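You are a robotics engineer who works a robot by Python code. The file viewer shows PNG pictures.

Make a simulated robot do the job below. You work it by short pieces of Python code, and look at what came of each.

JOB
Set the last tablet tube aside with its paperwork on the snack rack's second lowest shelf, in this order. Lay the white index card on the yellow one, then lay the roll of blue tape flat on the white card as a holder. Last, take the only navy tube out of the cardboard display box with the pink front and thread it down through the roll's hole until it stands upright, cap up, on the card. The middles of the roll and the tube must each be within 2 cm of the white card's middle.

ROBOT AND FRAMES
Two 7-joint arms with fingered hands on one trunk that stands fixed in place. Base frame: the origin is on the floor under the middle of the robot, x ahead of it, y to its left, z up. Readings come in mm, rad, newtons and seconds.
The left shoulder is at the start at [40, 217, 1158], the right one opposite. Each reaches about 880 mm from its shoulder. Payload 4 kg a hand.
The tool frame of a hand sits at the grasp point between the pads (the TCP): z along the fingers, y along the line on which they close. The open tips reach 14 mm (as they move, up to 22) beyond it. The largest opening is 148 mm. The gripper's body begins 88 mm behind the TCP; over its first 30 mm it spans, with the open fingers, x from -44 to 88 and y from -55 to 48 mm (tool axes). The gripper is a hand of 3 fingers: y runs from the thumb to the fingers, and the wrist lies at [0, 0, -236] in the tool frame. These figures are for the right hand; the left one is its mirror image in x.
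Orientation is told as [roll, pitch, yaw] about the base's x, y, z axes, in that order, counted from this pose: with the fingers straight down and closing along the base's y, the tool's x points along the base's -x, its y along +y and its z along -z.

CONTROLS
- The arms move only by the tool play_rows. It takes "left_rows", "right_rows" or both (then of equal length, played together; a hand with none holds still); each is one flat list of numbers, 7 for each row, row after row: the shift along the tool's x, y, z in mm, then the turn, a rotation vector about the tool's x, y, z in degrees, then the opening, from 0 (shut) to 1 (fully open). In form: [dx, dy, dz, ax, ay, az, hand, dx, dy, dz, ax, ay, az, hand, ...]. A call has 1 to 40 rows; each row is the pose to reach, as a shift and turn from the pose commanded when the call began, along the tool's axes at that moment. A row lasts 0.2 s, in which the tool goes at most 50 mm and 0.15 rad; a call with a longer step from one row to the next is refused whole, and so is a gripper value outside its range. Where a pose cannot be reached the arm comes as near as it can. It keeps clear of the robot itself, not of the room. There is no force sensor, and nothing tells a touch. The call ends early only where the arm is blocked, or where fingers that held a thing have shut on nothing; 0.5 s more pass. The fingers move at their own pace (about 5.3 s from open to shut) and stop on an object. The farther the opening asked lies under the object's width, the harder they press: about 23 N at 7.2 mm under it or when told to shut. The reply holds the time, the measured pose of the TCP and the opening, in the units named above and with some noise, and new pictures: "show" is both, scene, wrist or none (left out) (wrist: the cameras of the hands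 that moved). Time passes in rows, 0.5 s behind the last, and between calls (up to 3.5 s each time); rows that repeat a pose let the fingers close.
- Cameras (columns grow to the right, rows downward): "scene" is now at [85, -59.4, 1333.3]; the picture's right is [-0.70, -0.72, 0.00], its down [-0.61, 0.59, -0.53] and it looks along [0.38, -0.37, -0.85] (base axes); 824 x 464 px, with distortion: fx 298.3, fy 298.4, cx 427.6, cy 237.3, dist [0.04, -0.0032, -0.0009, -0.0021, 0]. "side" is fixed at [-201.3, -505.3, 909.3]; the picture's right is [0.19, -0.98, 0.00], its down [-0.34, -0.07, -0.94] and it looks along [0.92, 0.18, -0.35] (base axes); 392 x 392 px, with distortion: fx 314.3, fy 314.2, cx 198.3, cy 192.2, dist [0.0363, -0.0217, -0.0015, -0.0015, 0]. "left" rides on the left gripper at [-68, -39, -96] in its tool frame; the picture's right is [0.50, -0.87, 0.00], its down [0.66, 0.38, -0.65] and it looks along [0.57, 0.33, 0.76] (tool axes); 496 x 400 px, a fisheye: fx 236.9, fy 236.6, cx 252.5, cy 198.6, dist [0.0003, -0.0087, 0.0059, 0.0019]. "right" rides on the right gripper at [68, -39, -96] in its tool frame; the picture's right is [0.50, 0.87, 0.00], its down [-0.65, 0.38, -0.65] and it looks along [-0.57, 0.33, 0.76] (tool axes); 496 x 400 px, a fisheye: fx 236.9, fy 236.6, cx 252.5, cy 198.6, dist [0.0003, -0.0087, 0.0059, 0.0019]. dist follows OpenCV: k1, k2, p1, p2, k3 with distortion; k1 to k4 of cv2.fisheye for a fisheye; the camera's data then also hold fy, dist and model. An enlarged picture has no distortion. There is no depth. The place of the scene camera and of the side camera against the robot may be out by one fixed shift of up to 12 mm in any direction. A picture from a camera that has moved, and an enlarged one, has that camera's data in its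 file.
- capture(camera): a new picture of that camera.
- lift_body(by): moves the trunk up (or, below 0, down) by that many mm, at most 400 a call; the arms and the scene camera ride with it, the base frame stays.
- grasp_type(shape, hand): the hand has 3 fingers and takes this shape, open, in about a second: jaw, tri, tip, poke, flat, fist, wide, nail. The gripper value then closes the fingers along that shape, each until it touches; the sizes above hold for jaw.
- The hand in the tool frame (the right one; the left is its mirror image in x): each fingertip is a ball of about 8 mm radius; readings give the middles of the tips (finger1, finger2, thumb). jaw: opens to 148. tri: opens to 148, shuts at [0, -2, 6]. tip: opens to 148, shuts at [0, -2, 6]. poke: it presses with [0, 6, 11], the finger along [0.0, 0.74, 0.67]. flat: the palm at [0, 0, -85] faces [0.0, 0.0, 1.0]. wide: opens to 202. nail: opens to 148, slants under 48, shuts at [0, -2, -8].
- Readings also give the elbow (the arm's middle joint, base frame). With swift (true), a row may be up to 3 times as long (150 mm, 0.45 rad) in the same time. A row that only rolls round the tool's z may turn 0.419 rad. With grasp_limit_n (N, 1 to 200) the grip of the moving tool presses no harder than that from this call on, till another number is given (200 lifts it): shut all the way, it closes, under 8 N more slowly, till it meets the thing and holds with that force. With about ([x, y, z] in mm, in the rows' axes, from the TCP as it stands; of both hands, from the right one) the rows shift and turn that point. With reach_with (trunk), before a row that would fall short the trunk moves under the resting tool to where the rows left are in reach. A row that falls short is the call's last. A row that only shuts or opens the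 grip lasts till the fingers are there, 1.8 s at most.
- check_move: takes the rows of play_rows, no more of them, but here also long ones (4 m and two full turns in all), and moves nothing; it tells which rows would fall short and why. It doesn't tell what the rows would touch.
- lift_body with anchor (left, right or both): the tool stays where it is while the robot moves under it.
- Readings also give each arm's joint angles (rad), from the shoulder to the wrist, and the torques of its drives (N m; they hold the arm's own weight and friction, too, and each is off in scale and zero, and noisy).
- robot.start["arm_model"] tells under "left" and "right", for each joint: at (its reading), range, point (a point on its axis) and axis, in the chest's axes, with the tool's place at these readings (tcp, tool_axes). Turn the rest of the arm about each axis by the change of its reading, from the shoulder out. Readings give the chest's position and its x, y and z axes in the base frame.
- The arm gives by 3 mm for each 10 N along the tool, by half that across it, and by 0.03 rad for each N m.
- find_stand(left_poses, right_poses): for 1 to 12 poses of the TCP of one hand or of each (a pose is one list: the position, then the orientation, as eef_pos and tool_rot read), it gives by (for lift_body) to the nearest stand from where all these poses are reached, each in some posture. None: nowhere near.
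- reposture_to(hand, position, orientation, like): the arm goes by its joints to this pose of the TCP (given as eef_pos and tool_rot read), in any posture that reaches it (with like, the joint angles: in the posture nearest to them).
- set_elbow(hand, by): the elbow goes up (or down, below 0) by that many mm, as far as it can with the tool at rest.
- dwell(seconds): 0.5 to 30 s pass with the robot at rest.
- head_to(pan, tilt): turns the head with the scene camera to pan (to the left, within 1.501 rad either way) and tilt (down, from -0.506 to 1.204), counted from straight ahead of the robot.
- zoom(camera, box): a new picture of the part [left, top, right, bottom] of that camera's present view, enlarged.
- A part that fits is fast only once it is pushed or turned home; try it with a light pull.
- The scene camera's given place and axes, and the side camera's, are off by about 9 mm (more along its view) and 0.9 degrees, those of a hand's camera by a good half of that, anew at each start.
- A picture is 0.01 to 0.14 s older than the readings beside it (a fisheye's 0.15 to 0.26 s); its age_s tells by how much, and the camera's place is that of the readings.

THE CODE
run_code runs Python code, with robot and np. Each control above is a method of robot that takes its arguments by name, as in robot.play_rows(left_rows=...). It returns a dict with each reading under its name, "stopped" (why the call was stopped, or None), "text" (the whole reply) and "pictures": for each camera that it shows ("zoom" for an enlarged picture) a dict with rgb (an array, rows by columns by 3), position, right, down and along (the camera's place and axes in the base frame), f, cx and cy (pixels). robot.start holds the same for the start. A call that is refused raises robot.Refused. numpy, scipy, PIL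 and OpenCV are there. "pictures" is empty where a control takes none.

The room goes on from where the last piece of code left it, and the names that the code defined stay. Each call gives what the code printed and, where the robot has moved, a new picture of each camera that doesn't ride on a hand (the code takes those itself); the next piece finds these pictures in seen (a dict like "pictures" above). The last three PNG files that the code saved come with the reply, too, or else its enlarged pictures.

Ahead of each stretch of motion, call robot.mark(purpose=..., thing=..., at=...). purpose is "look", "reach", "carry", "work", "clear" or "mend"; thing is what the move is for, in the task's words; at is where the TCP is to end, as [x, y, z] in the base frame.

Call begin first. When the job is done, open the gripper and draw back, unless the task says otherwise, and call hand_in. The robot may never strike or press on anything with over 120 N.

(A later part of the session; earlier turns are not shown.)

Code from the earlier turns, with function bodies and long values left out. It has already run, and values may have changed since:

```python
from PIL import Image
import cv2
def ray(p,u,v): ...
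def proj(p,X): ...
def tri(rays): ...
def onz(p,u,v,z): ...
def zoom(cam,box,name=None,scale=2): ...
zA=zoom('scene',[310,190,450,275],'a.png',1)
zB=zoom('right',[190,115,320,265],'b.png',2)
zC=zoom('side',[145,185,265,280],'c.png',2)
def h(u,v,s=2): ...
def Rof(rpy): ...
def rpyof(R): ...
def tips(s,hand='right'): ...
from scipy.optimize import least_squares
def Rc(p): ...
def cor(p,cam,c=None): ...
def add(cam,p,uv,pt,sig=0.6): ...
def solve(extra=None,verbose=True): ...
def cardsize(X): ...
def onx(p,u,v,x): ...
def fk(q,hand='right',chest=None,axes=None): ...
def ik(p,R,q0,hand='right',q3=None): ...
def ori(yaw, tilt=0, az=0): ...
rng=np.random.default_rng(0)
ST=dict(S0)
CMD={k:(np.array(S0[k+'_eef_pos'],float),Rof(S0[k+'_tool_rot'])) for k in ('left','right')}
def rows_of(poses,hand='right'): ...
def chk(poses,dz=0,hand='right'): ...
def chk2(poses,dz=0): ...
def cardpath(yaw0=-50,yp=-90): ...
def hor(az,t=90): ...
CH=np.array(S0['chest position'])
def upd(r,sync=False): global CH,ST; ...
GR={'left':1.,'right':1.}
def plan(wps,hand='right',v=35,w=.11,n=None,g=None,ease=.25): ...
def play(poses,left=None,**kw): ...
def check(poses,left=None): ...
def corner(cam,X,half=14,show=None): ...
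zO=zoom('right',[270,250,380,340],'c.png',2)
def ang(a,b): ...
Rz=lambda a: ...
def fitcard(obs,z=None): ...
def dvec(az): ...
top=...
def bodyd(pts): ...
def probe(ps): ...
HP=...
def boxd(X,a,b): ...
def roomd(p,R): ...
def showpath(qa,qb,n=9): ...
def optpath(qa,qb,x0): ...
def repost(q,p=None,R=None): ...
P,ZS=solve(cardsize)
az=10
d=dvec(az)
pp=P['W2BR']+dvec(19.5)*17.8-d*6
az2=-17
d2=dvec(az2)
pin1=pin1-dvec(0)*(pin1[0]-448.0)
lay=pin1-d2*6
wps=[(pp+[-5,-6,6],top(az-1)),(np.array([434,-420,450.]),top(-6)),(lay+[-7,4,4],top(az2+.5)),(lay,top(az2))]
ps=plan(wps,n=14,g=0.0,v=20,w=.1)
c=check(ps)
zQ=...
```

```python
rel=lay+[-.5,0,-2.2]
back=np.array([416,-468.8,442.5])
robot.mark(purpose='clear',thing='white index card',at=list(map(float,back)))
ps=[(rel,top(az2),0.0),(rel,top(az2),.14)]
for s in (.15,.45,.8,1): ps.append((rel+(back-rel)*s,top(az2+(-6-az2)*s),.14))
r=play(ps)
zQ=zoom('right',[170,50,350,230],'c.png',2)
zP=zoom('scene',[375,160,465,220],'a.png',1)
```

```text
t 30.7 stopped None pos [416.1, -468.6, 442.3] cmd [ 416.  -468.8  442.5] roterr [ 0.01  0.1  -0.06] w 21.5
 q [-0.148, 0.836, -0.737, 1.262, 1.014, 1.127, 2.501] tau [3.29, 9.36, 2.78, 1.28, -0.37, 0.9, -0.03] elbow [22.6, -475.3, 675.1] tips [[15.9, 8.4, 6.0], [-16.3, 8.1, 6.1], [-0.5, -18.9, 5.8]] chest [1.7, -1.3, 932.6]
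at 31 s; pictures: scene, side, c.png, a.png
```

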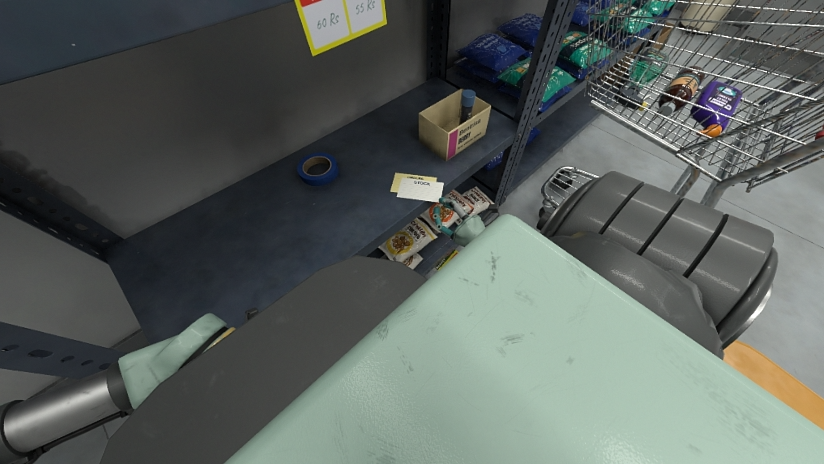

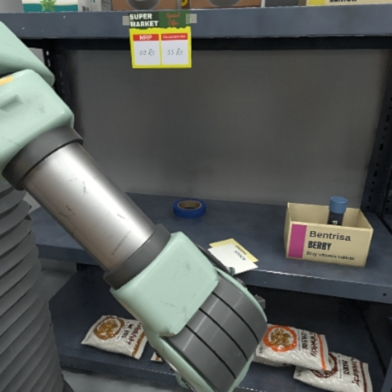

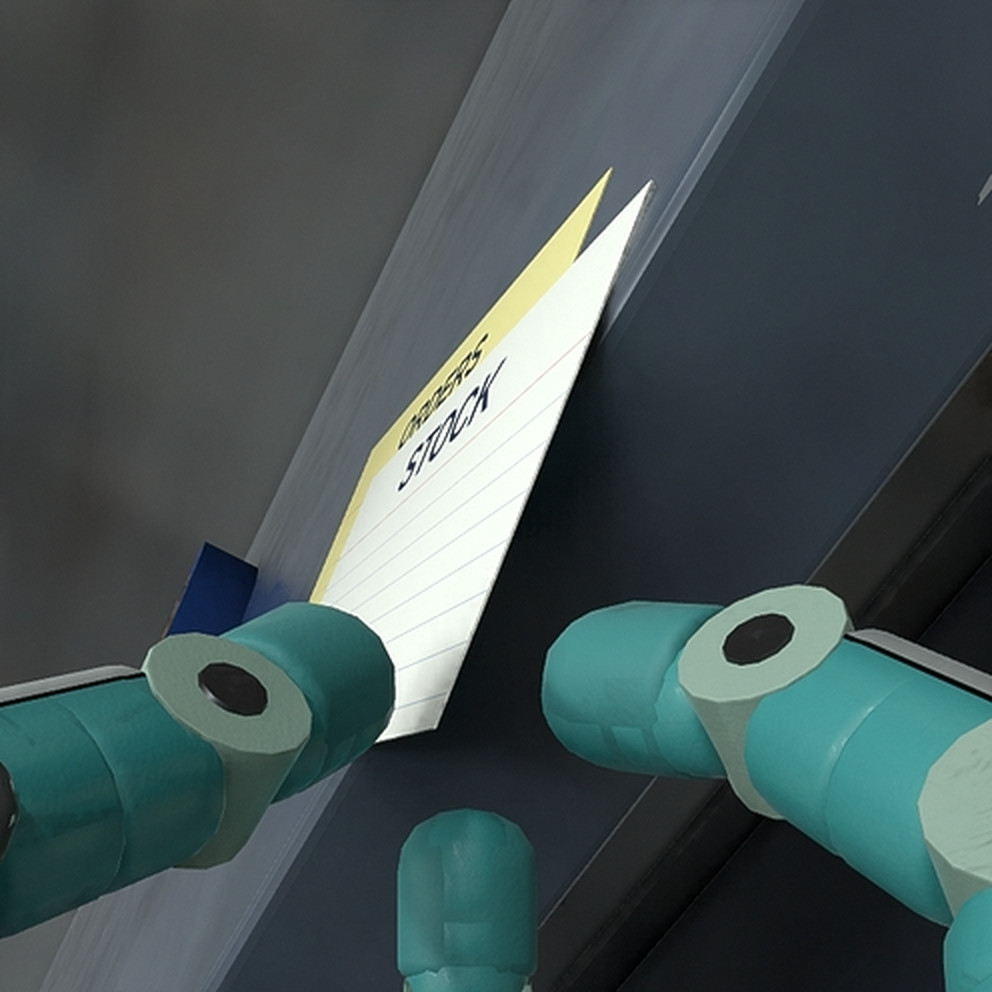

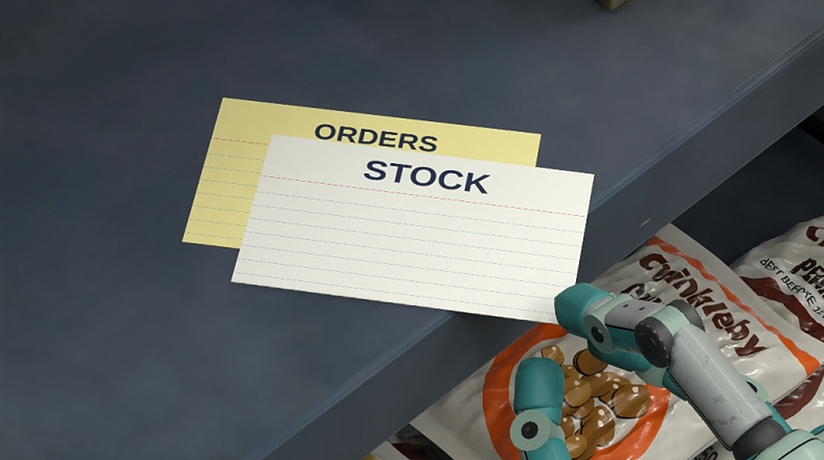

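```python
cP=cor(zP,'scene')
cw,th,C=fitcard([('TL',cP,(272,134)),('TR',cP,(595,174)),('BL',cP,(231,281))],ZS+.5)
cy,thy,CY=fitcard([('TL',cP,(222,97)),('TR',cP,(541,134)),('BL',cP,(182,241))])
print(onz(cor(zQ,'right'),*h(437,729),ZS+.5))
a=np.array([416,-468.8,451.5]); b=np.array([445.5,-469.2,450.3])
ps=[(np.array([415.5,-468.8,448]),top(-6),0.0),(a,top(-6),0.0)]
for s in (.06,.2,.38,.56,.74,.9,1): ps.append((a+(b-a)*s,top(-6),0.0))
print(check(ps))
robot.mark(purpose='work',thing='white index card',at=list(map(float,b)))
r=play(ps)
zQ=zoom('right',[170,50,350,230],'c.png',2)
zP=zoom('scene',[375,160,465,220],'a.png',1)
```

```text
centre [ 502.64 -461.69] angle -143.44209133910553 res [0.21 0.13 0.17] {'TL': array([ 576.34, -454.47]), 'TR': array([ 474.32, -530.12]), 'BR': array([ 428.94, -468.91]), 'BL': array([ 530.95, -393.26])}
centre [ 531.52 -461.81] angle -142.82225157137748 res [0.24 0.12 0.22] {'TL': array([ 605.14, -453.79]), 'TR': array([ 503.95, -530.54]), 'BR': array([ 457.9 , -469.82]), 'BL': array([ 559.09, -393.08])}
[ 424.33 -469.71  446.31]
every row is in reach
t 33.1 stopped None pos [445.8, -468.8, 449.6] cmd [ 445.5 -469.2  450.3] roterr [-0.06 -0.01 -0.23] w 0.2
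 q [-0.087, 0.831, -0.735, 1.253, 1.052, 1.061, 2.508] tau [4.91, 9.09, 3.3, 1.67, -0.25, 0.8, -0.09] elbow [38.6, -475.8, 674.0] tips [[6.9, 4.5, 5.0], [-6.3, 3.3, 6.6], [0.1, -6.0, 6.3]] chest [1.9, -1.3, 932.6]
at 33 s; pictures: scene, side, c.png, a.png
```

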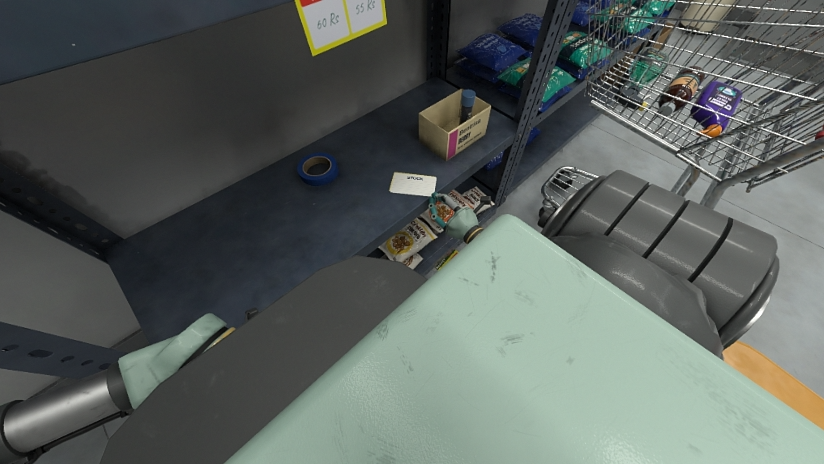

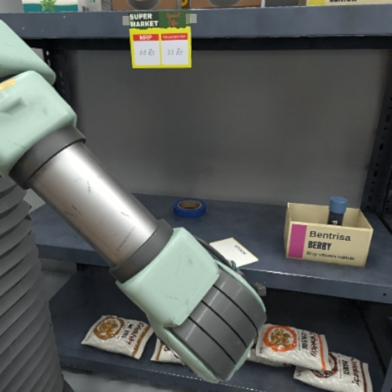

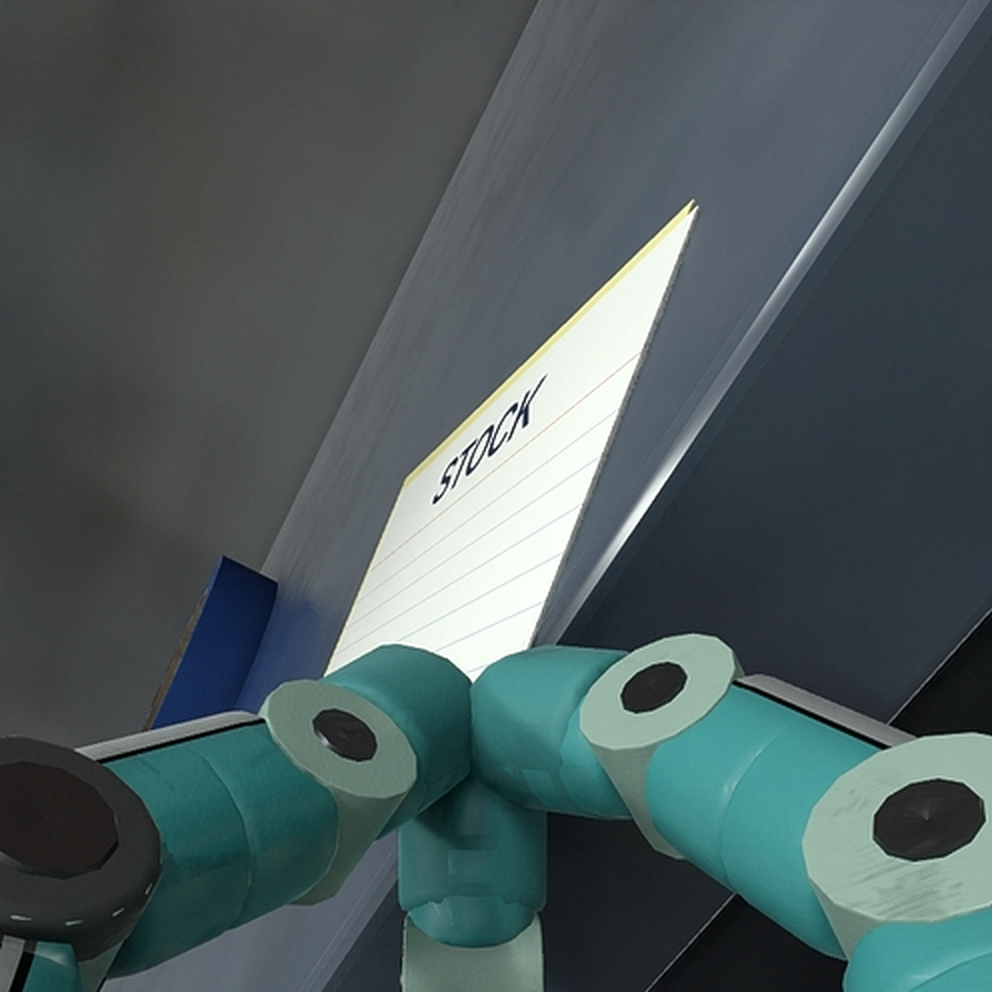

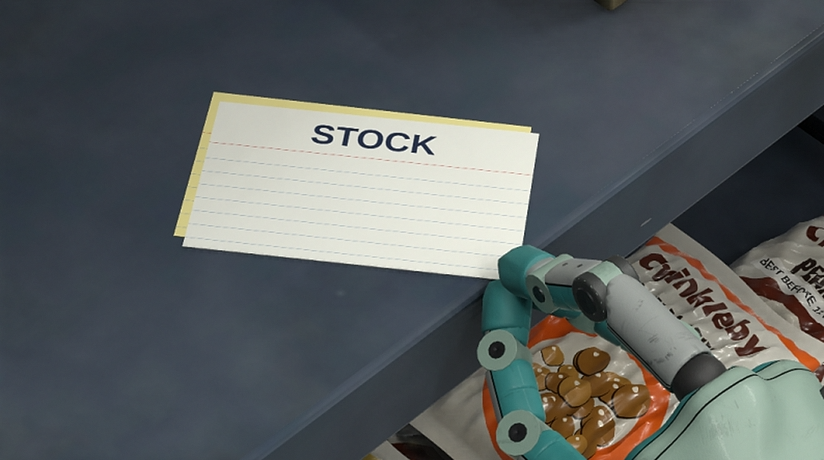

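```python
cP=cor(zP,'scene')
cw,th,C=fitcard([('TL',cP,(221,102)),('TR',cP,(539,133)),('BL',cP,(182,246))],ZS+.5)
cy,thy,CY=fitcard([('TL',cP,(214,92)),('TR',cP,(532,127)),('BL',cP,(174,235))])
def fitcirc(obs,x0):
    # obs: (picture, uv, index of radius); x = cx,cy,z,radii
    def f(x): return [np.linalg.norm(onz(p,*uv,x[2])[:2]-x[:2])-x[3+k] for p,uv,k in obs]
    s=least_squares(f,x0); print(s.x,np.round(s.fun,1)); return s.x
cA,cB,cC,cO=cor(zA,'scene'),cor(zB,'right'),cor(zC,'side'),cor(zO,'right')
obs=[(cA,q,0) for q in [(116,130),(233,118),(175,78),(170,170)]]+[(cB,h(*q),0) for q in [(337,833),(498,833),(418,784),(418,885)]]+[(cO,h(*q),0) for q in [(205,562),(697,519),(500,444),(430,642)]]
obs+=[(cA,q,1) for q in [(89,135),(180,58)]]+[(cB,h(*q),1) for q in [(301,830),(535,830),(418,906)]]+[(cO,h(*q),1) for q in [(91,560),(520,383),(400,678)]]
TP=fitcirc(obs,[764,-290,469,38,56])
azt=-6; tl=15.5; RT=ori(90+azt,tl,azt)
gT=np.append(TP[:2],0)-dvec(azt)*47.5; gT[2]=465
hov=gT+[0,0,102+32]
pA,RA=CMD['right']
wps=[(pA+[-12,0,12],top(-9,86)),([470,-450,520],top(-25,62)),([600,-370,590],top(-20,32)),(hov,RT)]
psT=plan(wps,g=.3,v=38,w=.115)
print(len(psT),check(psT))
q=np.array(ST['right_joint angles'])
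for p,R,g in psT:
    q,e=ik(p,R,q); print(p.round(),q,round(e,1),fk(q)[2][3].round(),round(roomd(p,R)),round(bodyd(fk(q)[2])))
```

```text
centre [ 530.3  -460.69] angle -141.6442219163004 res [0.64 0.29 0.34] {'TL': array([ 603.74, -451.16]), 'TR': array([ 504.15, -529.97]), 'BR': array([ 456.87, -470.22]), 'BL': array([ 556.46, -391.41])}
centre [ 536.12 -461.73] angle -142.49162503758896 res [0.24 0.01 0.25] {'TL': array([ 609.69, -453.29]), 'TR': array([ 508.94, -530.61]), 'BR': array([ 462.55, -470.17]), 'BL': array([ 563.29, -392.84])}
[ 764.34 -290.56  469.83   38.31   55.97] [-0.  -0.1  0.1  0.4  0.5  0.1 -0.4  0.3 -0.3 -0.3 -0.3  0.2 -0.2 -0.3 -0.   0.2 -0.   0.3  0.3 -0.3]
17 every row is in reach
[ 439. -469.  455.] [-0.11  0.85 -0.71  1.31  1.13  1.02  2.46] 0.0 [  31. -477.  676.] 4 202
[ 434. -469.  463.] [-0.16  0.88 -0.67  1.42  1.27  0.98  2.34] 0.0 [  21. -486.  685.] 10 206
[ 435. -469.  472.] [-0.18  0.92 -0.65  1.55  1.48  0.94  2.18] 0.0 [  17. -495.  696.] 12 210
[ 439. -466.  483.] [-0.17  0.96 -0.65  1.68  1.74  0.96  1.95] 0.0 [  22. -506.  709.] 17 215
[ 448. -462.  496.] [-0.11  1.01 -0.69  1.8   2.02  1.04  1.71] 0.0 [  36. -515.  721.] 24 219
[ 459. -456.  509.] [-0.02  1.03 -0.72  1.9   2.25  1.16  1.48] 0.0 [  56. -520.  729.] 34 221
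[ 472. -449.  522.] [ 0.1   1.04 -0.75  1.96  2.45  1.28  1.29] 0.0 [  78. -522.  735.] 49 222
[ 492. -437.  539.] [ 0.23  1.06 -0.77  1.99  2.7   1.33  1.11] 0.0 [ 103. -525.  747.] 68 225
[ 520. -420.  558.] [ 0.17  0.8  -0.34  1.97  2.86  1.5   0.53] 0.0 [ 109. -472.  681.] 87 202
[ 553. -400.  575.] [ 0.32  0.64 -0.24  1.89  2.86  1.73  0.18] 0.0 [ 158. -429.  661.] 105 185
[ 585. -380.  587.] [ 0.5   0.57 -0.28  1.75  2.86  1.9   0.03] 0.0 [ 211. -408.  674.] 68 181
[ 615. -360.  592.] [ 0.64  0.5  -0.31  1.58  2.86  1.97 -0.1 ] 0.0 [ 254. -384.  690.] 51 176
[ 645. -339.  595.] [ 0.76  0.42 -0.32  1.39  2.86  1.99 -0.22] 0.0 [ 290. -357.  709.] 40 170
[ 672. -320.  597.] [ 0.88  0.34 -0.32  1.19  2.86  1.97 -0.32] 0.0 [ 322. -330.  733.] 31 169
[ 693. -304.  599.] [ 0.97  0.27 -0.31  0.99  2.86  1.92 -0.38] 0.0 [ 346. -306.  758.] 26 173
[ 708. -293.  599.] [ 1.06  0.21 -0.28  0.79  2.86  1.85 -0.42] 0.0 [ 364. -286.  784.] 23 180
[ 717. -286.  599.] [ 1.13  0.17 -0.25  0.64  2.86  1.78 -0.44] 0.0 [ 376. -272.  806.] 22 188
at 33 s; pictures: scene, side
```

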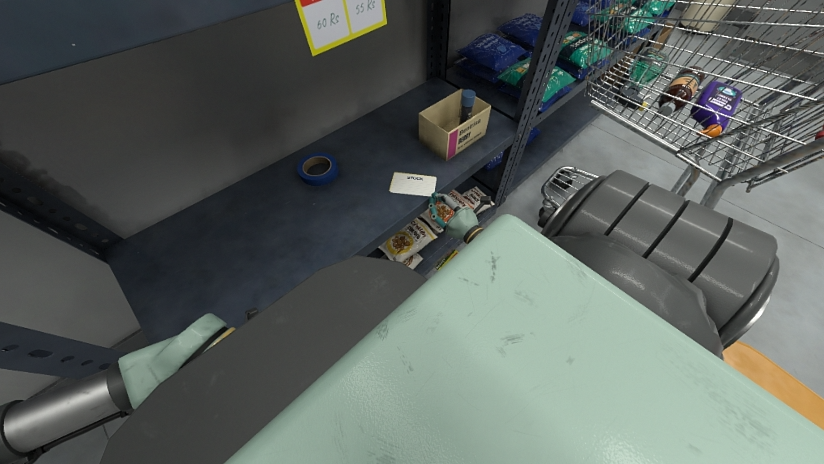

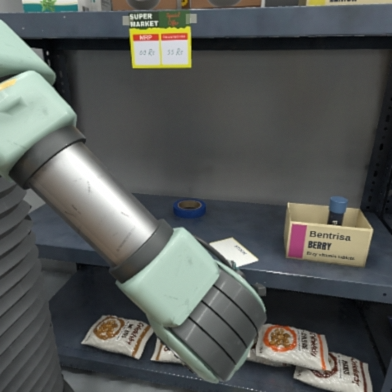

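```python
wps=[(pA+[-12,0,10],top(-9,87)),([465,-455,515],top(-22,64)),([575,-385,580],top(-18,36)),([680,-305,610],top(-8,19))]
psT=plan(wps,g=lambda s: 0.0 if s<.1 else .35,v=36,w=.11)
c=check(psT); print(len(psT),c)
if c.startswith('every'):
    robot.mark(purpose='reach',thing='roll of blue tape',at=[680,-305,507])
    r=play(psT)
    if not r['stopped']:
        c0=CH.copy(); r=robot.lift_body(by=-103)
        for k in CMD: CMD[k]=(CMD[k][0]+[0,0,-103],CMD[k][1])
        upd(r); print(ST['left_eef_pos'],ST['trunk travel left (down, up)'])
    pr=robot.capture(camera='right')['pictures']['right']
    Image.fromarray(pr['rgb']).resize((992,800),Image.LANCZOS).save('c.png')
    zM=zoom('side',[140,150,270,280],'a.png',2)
```

```text
17 right hand would fall short: row 10, 11, 12, 13, 14, 15, 16, 17 (row 10: joint 5 at its end (1 is at the shoulder); short by 38.0 mm and 0.105 rad; another posture of the arm reaches the last pose; with reach_with the robot looks for a place from which the rows are in reach)
at 33 s; pictures: scene, side
```

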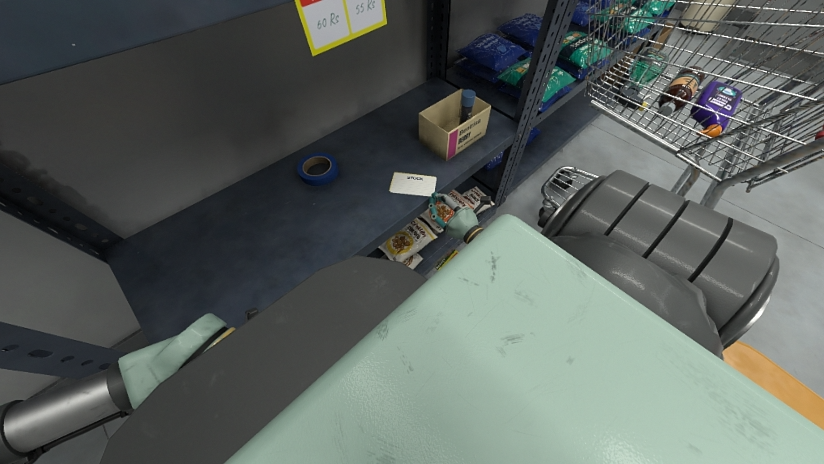

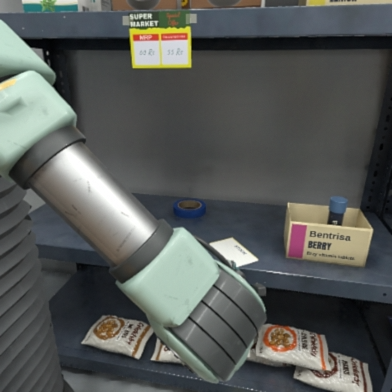

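```python
def roomd(p,R):
    X=p+HP[:,:3]@R.T
    return min((boxd(X,a,b)-HP[:,3]).min() for a,b in (([462,-870,396],[890,230,447]),([529,-790,446],[656,-600,552]),([458,-870,957],[890,230,1005]),([458,-362,902],[464,-234,1005]),([455,-920,0],[505,-865,1800])))
q0=np.array(ST['right_joint angles'])
qa,e=ik(pA+[-10,0,45],top(-10,82),q0,q3=-.735)
for q3 in (.1,.4):
    qb,e=ik(np.array([680,-305,610]),top(-8,19),np.array([1,.2,q3,1,2.5,1.8,-.5]),q3=q3); print(qb); showpath(qa,qb,11)
for a1,a2 in ((-25,-25),(-30,-35),(-35,-45)):
    wps=[(pA+[-12,0,10],top(-9,87)),([465,-455,515],ori(90+a1,64,a1)),([575,-385,580],ori(70,38,a2)),([680,-305,610],top(-8,19))]
    psT=plan(wps,g=lambda s: 0.0 if s<.1 else .35,v=36,w=.11)
    print(a1,len(psT),check(psT)[:150])
```

```text
[ 0.92  0.1   0.1   1.1   2.41  2.09 -0.72]
   tcp [ 436. -469.  495.] z [ 0.98 -0.17 -0.14] y [-0.14  0.02 -0.99] elbow [  27. -517.  724.] wrist [ 206. -429.  528.] body 220.0 room 28.0
   tcp [ 482. -506.  534.] z [ 0.93 -0.38 -0.01] y [-0.05 -0.09 -1.  ] elbow [  50. -497.  699.] wrist [ 263. -418.  537.] body 211.0 room 38.0
   tcp [ 512. -541.  566.] z [ 0.82 -0.57  0.05] y [-0.05 -0.15 -0.99] elbow [  78. -476.  678.] wrist [ 318. -407.  554.] body 202.0 room 33.0
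   tcp [ 531. -569.  585.] z [ 0.68 -0.73  0.03] y [-0.12 -0.16 -0.98] elbow [ 110. -453.  663.] wrist [ 370. -397.  578.] body 193.0 room 19.0
   tcp [ 544. -585.  592.] z [ 0.54 -0.84 -0.06] y [-0.23 -0.08 -0.97] elbow [ 145. -428.  655.] wrist [ 417. -388.  606.] body 183.0 room 19.0
   tcp [ 557. -585.  588.] z [ 0.42 -0.88 -0.22] y [-0.36  0.06 -0.93] elbow [ 181. -402.  652.] wrist [ 459. -377.  639.] body 173.0 room 16.0
   tcp [ 574. -566.  578.] z [ 0.33 -0.85 -0.41] y [-0.49  0.22 -0.84] elbow [ 218. -375.  657.] wrist [ 497. -365.  674.] body 162.0 room 19.0
   tcp [ 597. -527.  569.] z [ 0.28 -0.74 -0.61] y [-0.62  0.34 -0.71] elbow [ 254. -346.  668.] wrist [ 530. -352.  712.] body 151.0 room 51.0
   tcp [ 624. -468.  567.] z [ 0.28 -0.56 -0.78] y [-0.75  0.38 -0.54] elbow [ 288. -317.  686.] wrist [ 559. -336.  751.] body 142.0 room 91.0
   tcp [ 654. -393.  580.] z [ 0.3  -0.32 -0.9 ] y [-0.86  0.31 -0.4 ] elbow [ 318. -286.  709.] wrist [ 583. -317.  791.] body 140.0 room 107.0
   tcp [ 680. -305.  610.] z [ 0.32 -0.05 -0.95] y [-0.94  0.13 -0.33] elbow [ 344. -256.  738.] wrist [ 604. -294.  833.] body 146.0 room 69.0
[ 0.96 -0.05  0.4   1.1   2.14  2.04 -0.89]
   tcp [ 436. -469.  495.] z [ 0.98 -0.17 -0.14] y [-0.14  0.02 -0.99] elbow [  27. -517.  724.] wrist [ 206. -429.  528.] body 220.0 room 28.0
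   tcp [ 489. -505.  546.] z [ 0.93 -0.38  0.02] y [-0.02 -0.11 -0.99] elbow [  51. -494.  695.] wrist [ 271. -417.  541.] body 210.0 room 47.0
   tcp [ 521. -543.  589.] z [ 0.81 -0.58  0.11] y [-0.01 -0.2  -0.98] elbow [  81. -469.  672.] wrist [ 330. -407.  563.] body 199.0 room 36.0
   tcp [ 538. -575.  618.] z [ 0.65 -0.75  0.11] y [-0.08 -0.21 -0.97] elbow [ 115. -442.  656.] wrist [ 384. -398.  592.] body 188.0 room 47.0
   tcp [ 547. -596.  629.] z [ 0.49 -0.87  0.02] y [-0.2  -0.13 -0.97] elbow [ 153. -413.  647.] wrist [ 430. -391.  625.] body 176.0 room 42.0
   tcp [ 555. -600.  624.] z [ 0.36 -0.92 -0.15] y [-0.33  0.02 -0.94] elbow [ 192. -382.  646.] wrist [ 471. -383.  660.] body 163.0 room 36.0
   tcp [ 568. -584.  610.] z [ 0.27 -0.89 -0.36] y [-0.47  0.21 -0.86] elbow [ 230. -350.  652.] wrist [ 505. -374.  695.] body 149.0 room 32.0
   tcp [ 589. -545.  593.] z [ 0.23 -0.78 -0.58] y [-0.6   0.35 -0.72] elbow [ 267. -316.  666.] wrist [ 535. -361.  730.] body 134.0 room 47.0
   tcp [ 618. -484.  583.] z [ 0.24 -0.59 -0.77] y [-0.74  0.4  -0.54] elbow [ 300. -282.  687.] wrist [ 561. -345.  764.] body 126.0 room 96.0
   tcp [ 650. -402.  587.] z [ 0.28 -0.34 -0.9 ] y [-0.86  0.33 -0.39] elbow [ 329. -246.  714.] wrist [ 584. -323.  798.] body 128.0 room 103.0
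   tcp [ 680. -305.  610.] z [ 0.32 -0.05 -0.95] y [-0.94  0.13 -0.33] elbow [ 352. -211.  746.] wrist [ 604. -294.  833.] body 139.0 room 69.0
-25 17 every row is in reach
-30 18 every row is in reach
-35 20 every row is in reach
at 33 s; pictures: scene, side
```

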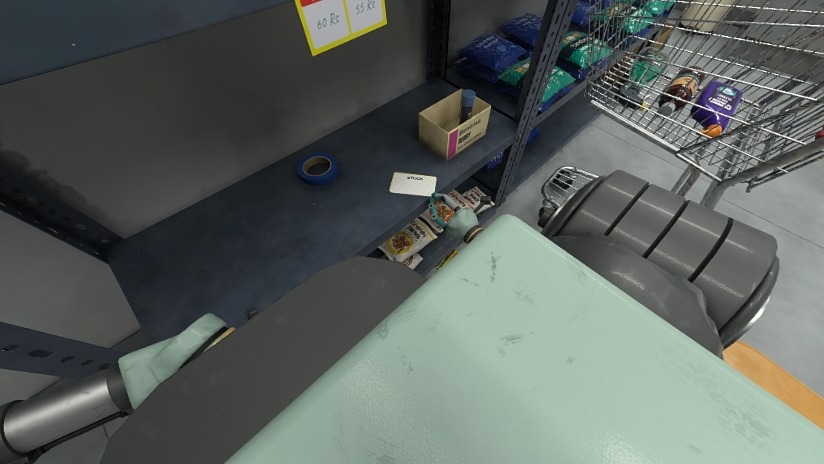

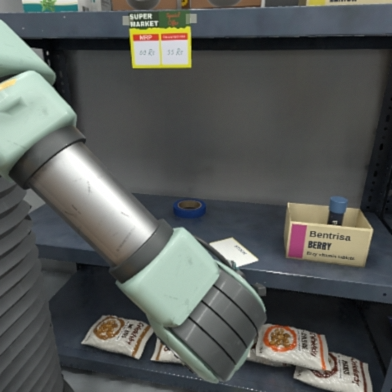

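```python
a1,a2=-30,-35
wps=[(pA+[-12,0,10],top(-9,87)),([465,-455,515],ori(90+a1,64,a1)),([575,-385,580],ori(70,38,a2)),([680,-305,610],top(-8,19))]
psT=plan(wps,g=lambda s: 0.0 if s<.1 else .35,v=36,w=.11)
ext=[(gT+[0,0,103],RT,.35),(gT+[-10,0,130],RT,.35),([488,-440,568],top(-28,15),.35),([488,-440,568],top(-28,3),.35)]
c=check(psT+ext); print(len(psT),c)
if c.startswith('every'):
    robot.mark(purpose='reach',thing='roll of blue tape',at=[680,-305,507])
    r=play(psT)
    if not r['stopped'] and np.linalg.norm(ST['right_eef_pos']-CMD['right'][0])<5:
        c0=CH.copy(); r=robot.lift_body(by=-103)
        for k in CMD: CMD[k]=(CMD[k][0]+[0,0,-103],CMD[k][1])
        upd(r); print(ST['left_eef_pos'],ST['trunk travel left (down, up)'])
    pr=robot.capture(camera='right')['pictures']['right']
    Image.fromarray(pr['rgb']).resize((992,800),Image.LANCZOS).save('c.png')
    zM=zoom('side',[140,150,270,280],'a.png',2)
```

```text
18 every row is in reach
t 37.3 stopped None pos [679.9, -304.7, 610.0] cmd [ 680. -305.  610.] roterr [ 0.25  0.12 -0.07] w 51.5
 q [0.93, 0.309, -0.302, 1.147, 2.822, 2.066, -0.435] tau [26.28, 0.42, 1.9, 3.59, -0.09, -0.21, -0.1] elbow [336.8, -319.9, 745.9] tips [[30.1, 17.6, 5.5], [-29.9, 17.0, 6.1], [0.0, -33.6, 6.4]] chest [4.6, -1.6, 932.2]
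t 38.6 stopped None pos [680.1, -304.4, 552.1] cmd [ 680. -305.  507.] roterr [ 0.12  0.02 -0.07] w 51.5
 q [0.929, 0.309, -0.3, 1.152, 2.819, 2.068, -0.436] tau [25.06, 0.34, 2.23, 3.59, -0.1, -0.24, 0.05] elbow [337.9, -320.8, 686.6] tips [[30.1, 17.6, 5.5], [-29.9, 17.0, 6.1], [0.0, -33.6, 6.4]] chest [4.8, -0.6, 871.1]
[324.0, 79.5, 409.8] [-43.0, 462.0]
at 39 s; pictures: scene, side, c.png, a.png
```

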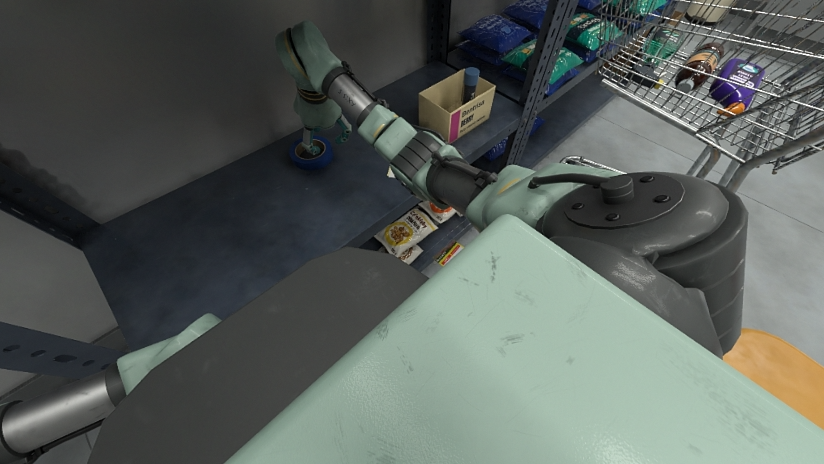

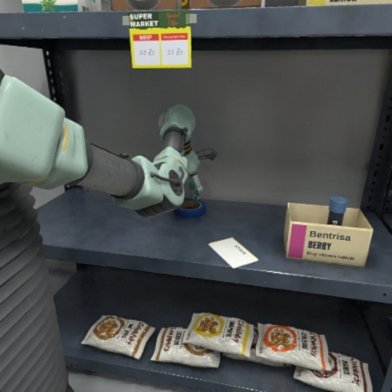

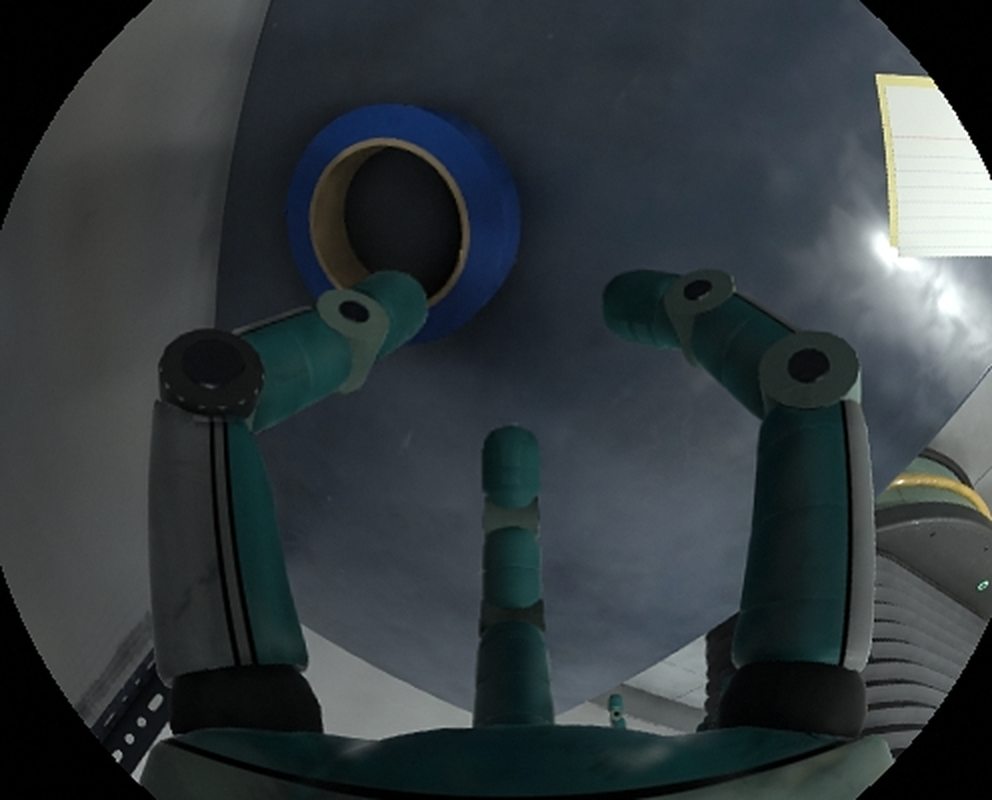

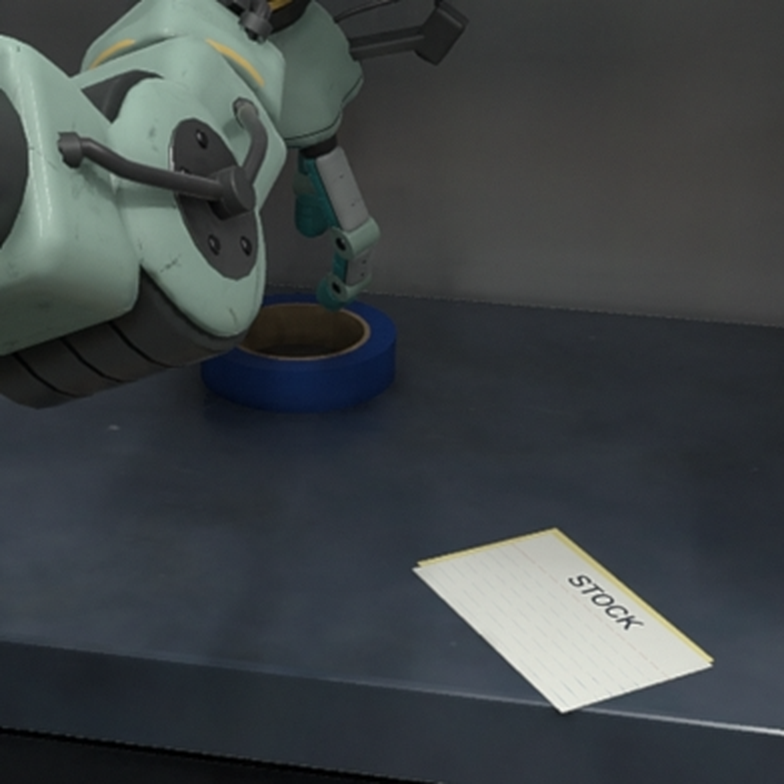

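```python
print(r['text'])
print(fk(ST['right_joint angles'],axes=ST['chest axes'])[0])
rr=robot.capture(camera='right'); print(rr['text']); p_=rr['pictures']['right']
Rn=Rof(ST['right_tool_rot']); print('tcp from cam',p_['position']-Rn@[68,-39,-96])
CMD['right']=(np.array([680,-305,549.]),CMD['right'][1]); CMD['left']=(CMD['left'][0]+[0,0,42],CMD['left'][1])
print(robot.check_move(right_rows=[0,0,0,0,0,0,.35])['text'], tips(ST))
for t in (14,15.5,17,19,21):
    print('tape',t,chk([(gT,top(-6,t))])[:250])
for t in (19,20,22,24):
    print('tube',t,chk([([563,-710,592],top(-43,t))])[:250])
```

```text
time: 38.6
left_eef_pos: [324.0, 79.5, 409.8]
left_tool_rot: [0.001, 0.001, -0.001]
left_grip_width: 147.8
left_shape: jaw
left_fingertips: [[-70.9, 40.8, 5.3], [70.8, 41.4, 5.9], [0.0, -82.1, 5.8]]
left_joint angles: [1.175, 0.435, -1.92, 2.075, -2.625, 1.587, -0.26]
left_joint torques: [14.67, 0.08, 6.13, 2.66, -0.12, -0.09, 0.28]
left_elbow: [352.9, 344.5, 729.3]
left hand out of reach, approached as far as the arm can: row 1 (row 1: the arm would meet the robot's body; short by 42.0 mm and 0.0 rad)
right_eef_pos: [680.1, -304.4, 552.1]
right_tool_rot: [-0.331, -0.002, 1.43]
right_grip_width: 51.5
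right_shape: jaw
right_fingertips: [[30.1, 17.6, 5.5], [-29.9, 17.0, 6.1], [0.0, -33.6, 6.4]]
right_joint angles: [0.929, 0.309, -0.3, 1.152, 2.819, 2.068, -0.436]
right_joint torques: [25.06, 0.34, 2.23, 3.59, -0.1, -0.24, 0.05]
right_elbow: [337.9, -320.8, 686.6]
trunk travel left (down, up): [-43.0, 462.0]
chest position: [4.8, -0.6, 871.1]
chest axes: [[1.0, 0.0, -0.0045], [0.0, 1.0, 0.0004], [0.0045, -0.0004, 1.0]]
head pan, tilt: [-0.773, 1.005]
[ 677.16 -303.95  554.46]
taken
tcp from cam [ 680.04 -303.97  549.97]
every row is in reach
right fingertips at the last pose, as now bent (base frame): [[661.0, -333.0, 539.0], [670.0, -273.0, 539.0], [713.0, -310.0, 555.0]] [[ 661.17 -332.1   541.12]
 [ 670.34 -272.8   540.87]
 [ 713.62 -309.16  556.97]]
tape 14 every row is in reach
tape 15.5 every row is in reach
tape 17 every row is in reach
tape 19 every row is in reach
tape 21 every row is in reach
tube 19 every row is in reach
tube 20 every row is in reach
tube 22 every row is in reach
tube 24 every row is in reach
at 39 s; pictures: scene, side
```

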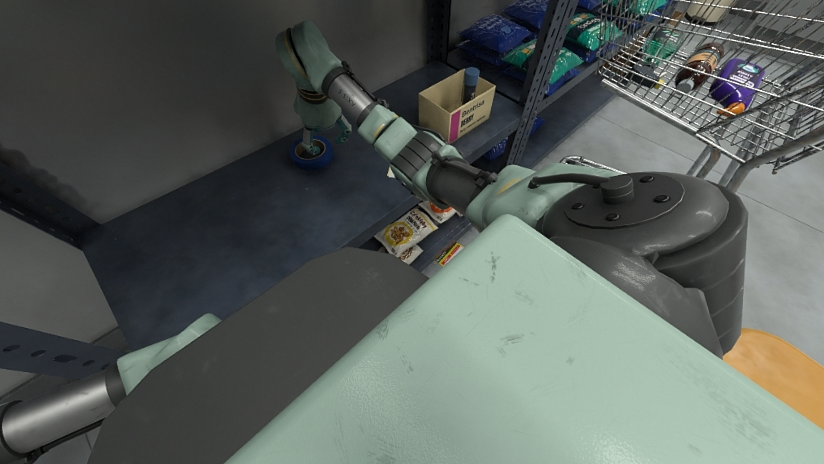

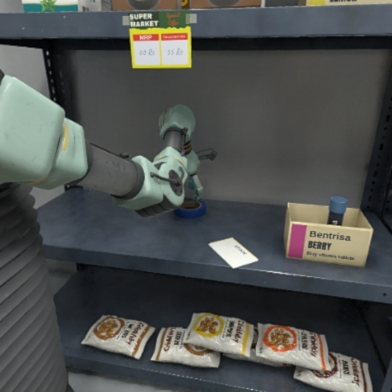

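```python
zR=zoom('right',[130,40,270,180],'a.png',2); cR=cor(zR,'right')
def overlay(p,cam,circs,name,s=2):
    im=np.array(Image.fromarray(p['rgb']).resize((p['rgb'].shape[1]*s,p['rgb'].shape[0]*s),Image.LANCZOS)); pc=cor(p,cam)
    for c_,rad,*M in circs:
        M=M[0] if M else np.eye(3)
        t=np.linspace(0,2*np.pi,60); X=np.array(c_)+rad*np.stack([np.cos(t),np.sin(t),0*t],1)@M.T
        for u,v in proj(pc,X): cv2.circle(im,(int(round((u+.5)*s-.5)),int(round((v+.5)*s-.5))),1,(255,0,0),-1)
    Image.fromarray(im).save(name)
overlay(zR,'right',[(TP[:3],TP[3]),(TP[:3],TP[4])],'a.png')
for t in (8,10,12,13):
    print('tape',t,chk([(gT,top(-6,t))])[:250])
for t in (13,15,17,18):
    print('tube',t,chk([([563,-710,592],top(-43,t))])[:250])
def cmdoff():
    o=[]
    for k in range(6):
        s=rng.uniform(0,1,3); p,R=CMD['right']
        t=np.array(robot.check_move(right_rows=list(map(float,s))+[0,0,0,GR['right']])['right fingertips at the last pose, as now bent (base frame)'])
        o.append((t-(p+R@s+np.array(ST['right_fingertips'])@R.T)).mean(0))
    return np.mean(o,0)
o=cmdoff(); print(o)
```

```text
tape 8 right hand would fall short: row 1 (row 1: the arm is stretched; short by 23.0 mm and 0.052 rad; no clear posture reaches the last pose from here; it does with the tool turned by [-0.052, -0.524, 0.0] rad about the base axes; with reach_with the robo
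tape 10 right hand would fall short: row 1 (row 1: the arm is stretched; short by 16.0 mm and 0.035 rad; no clear posture reaches the last pose from here; it does with the tool turned by [-0.052, -0.524, 0.0] rad about the base axes; with reach_with the robo
tape 12 right hand would fall short: row 1 (row 1: the arm is stretched; short by 10.0 mm and 0.017 rad; no clear posture reaches the last pose from here; it does with the tool turned by [-0.052, -0.524, 0.0] rad about the base axes; with reach_with the robo
tape 13 right hand would fall short: row 1 (row 1: the arm is stretched; short by 6.0 mm and 0.0 rad; no clear posture reaches the last pose from here; it does with the tool turned by [-0.052, -0.524, 0.0] rad about the base axes; with reach_with the robot l
tube 13 right hand would fall short: row 1 (row 1: the arm is stretched; short by 44.0 mm and 0.07 rad; no clear posture reaches the last pose from here; it does with the tool turned by [-0.349, -0.384, 0.0] rad about the base axes; with reach_with the robot
tube 15 right hand would fall short: row 1 (row 1: the arm is stretched; short by 28.0 mm and 0.035 rad; no clear posture reaches the last pose from here; it does with the tool turned by [-0.349, -0.384, 0.0] rad about the base axes; with reach_with the robo
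tube 17 right hand would fall short: row 1 (row 1: the arm is stretched; short by 13.0 mm and 0.017 rad; no clear posture reaches the last pose from here; it does with the tool turned by [-0.175, -0.192, 0.0] rad about the base axes; with reach_with the robo
tube 18 right hand would fall short: row 1 (row 1: the arm is stretched; short by 4.0 mm and 0.0 rad; another posture of the arm reaches the last pose; with reach_with the robot looks for a place from which the rows are in reach)
[-0.08  0.1   0.97]
at 39 s; pictures: scene, side, a.png
```

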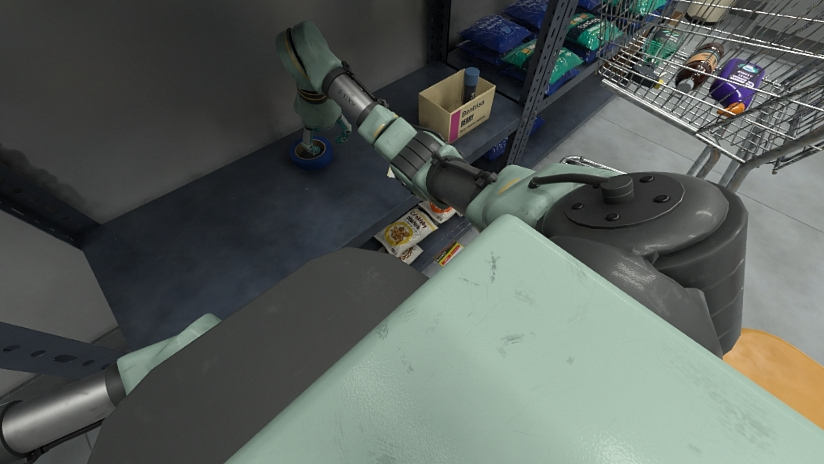

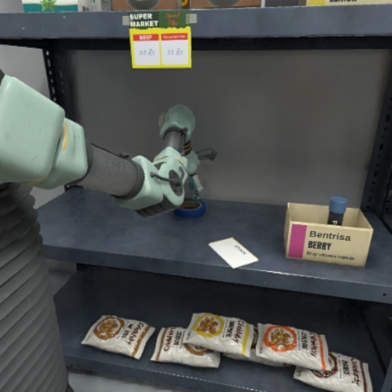

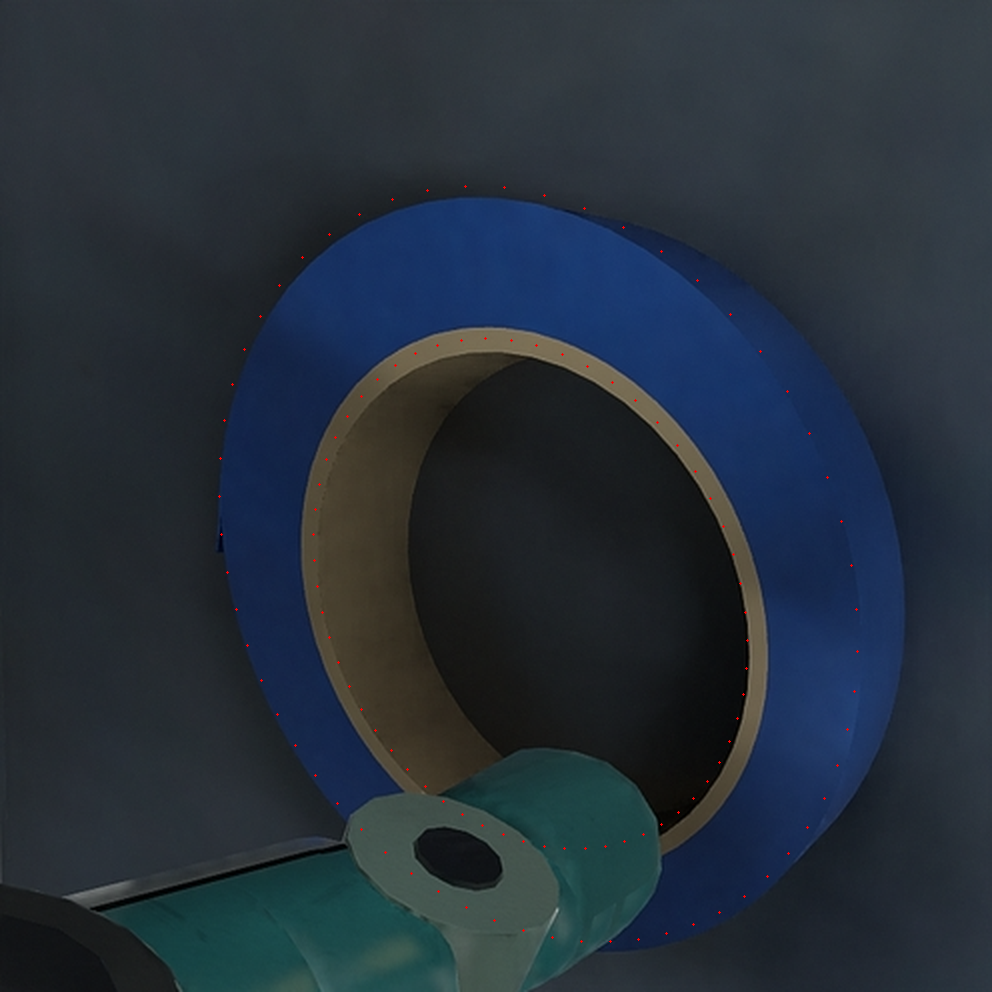

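```python
CMD['right']=(CMD['right'][0]+[0,0,1.0],CMD['right'][1])
TC=np.array([764.0,-289.4,469.8]); RT=top(-6,15.5)
gT=TC-dvec(-6)*52.8; gT[2]=465.6
ps=plan([(gT+[-2,-1,36],top(-6,16.3)),(gT,RT)],n=8,g=.31,ease=.4)
c=check(ps); print(c,[p[0].round() for p in ps])
if c.startswith('every'):
    robot.mark(purpose='reach',thing='roll of blue tape',at=list(map(float,gT)))
    r=play(ps,grasp_limit_n=20)
    pr=robot.capture(camera='right')['pictures']['right']
    Image.fromarray(pr['rgb']).resize((992,800),Image.LANCZOS).save('a.png')
    if np.linalg.norm(ST['right_eef_pos']-gT)<3:
        r=play([(gT+[0,0,-1],RT,0.0),(gT+[0,0,-1],RT,0.0)])
        pr=robot.capture(camera='right')['pictures']['right']
        overlay(pr,'right',[(TC,TP[3]),(TC,TP[4])],'b.png')
        zP=zoom('scene',[265,115,365,185],'c.png',1)
```

```text
every row is in reach [array([ 684., -302.,  546.]), array([ 691., -297.,  539.]), array([ 700., -291.,  527.]), array([ 707., -286.,  512.]), array([ 710., -285.,  496.]), array([ 711., -284.,  482.]), array([ 711., -284.,  472.]), array([ 711., -284.,  466.])]
t 40.7 stopped None pos [714.1, -283.3, 466.9] cmd [ 711.49 -283.88  465.6 ] roterr [ 0.04 -0.15  0.11] w 44.3
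 q [1.052, 0.047, 0.202, 0.559, 2.534, 1.583, -0.515] tau [25.86, -0.88, -0.62, 3.21, 0.15, -0.02, 0.03] elbow [372.2, -239.9, 718.6] tips [[27.5, 15.0, 6.6], [-27.6, 15.2, 6.0], [-0.1, -30.9, 6.1]] chest [4.5, -0.2, 871.3]
t 41.8 stopped None pos [713.6, -282.2, 464.9] cmd [ 711.49 -283.88  464.6 ] roterr [ 0.05 -0.03 -0.  ] w 21.8
 q [1.056, 0.049, 0.204, 0.546, 2.536, 1.574, -0.51] tau [26.27, -0.33, -0.64, 3.5, -0.04, -0.13, 0.01] elbow [372.9, -242.0, 719.5] tips [[19.3, 11.4, 6.2], [-16.2, 9.4, 6.3], [-0.8, -20.3, 7.1]] chest [4.7, -0.2, 871.3]
at 42 s; pictures: scene, side, a.png, b.png, c.png
```

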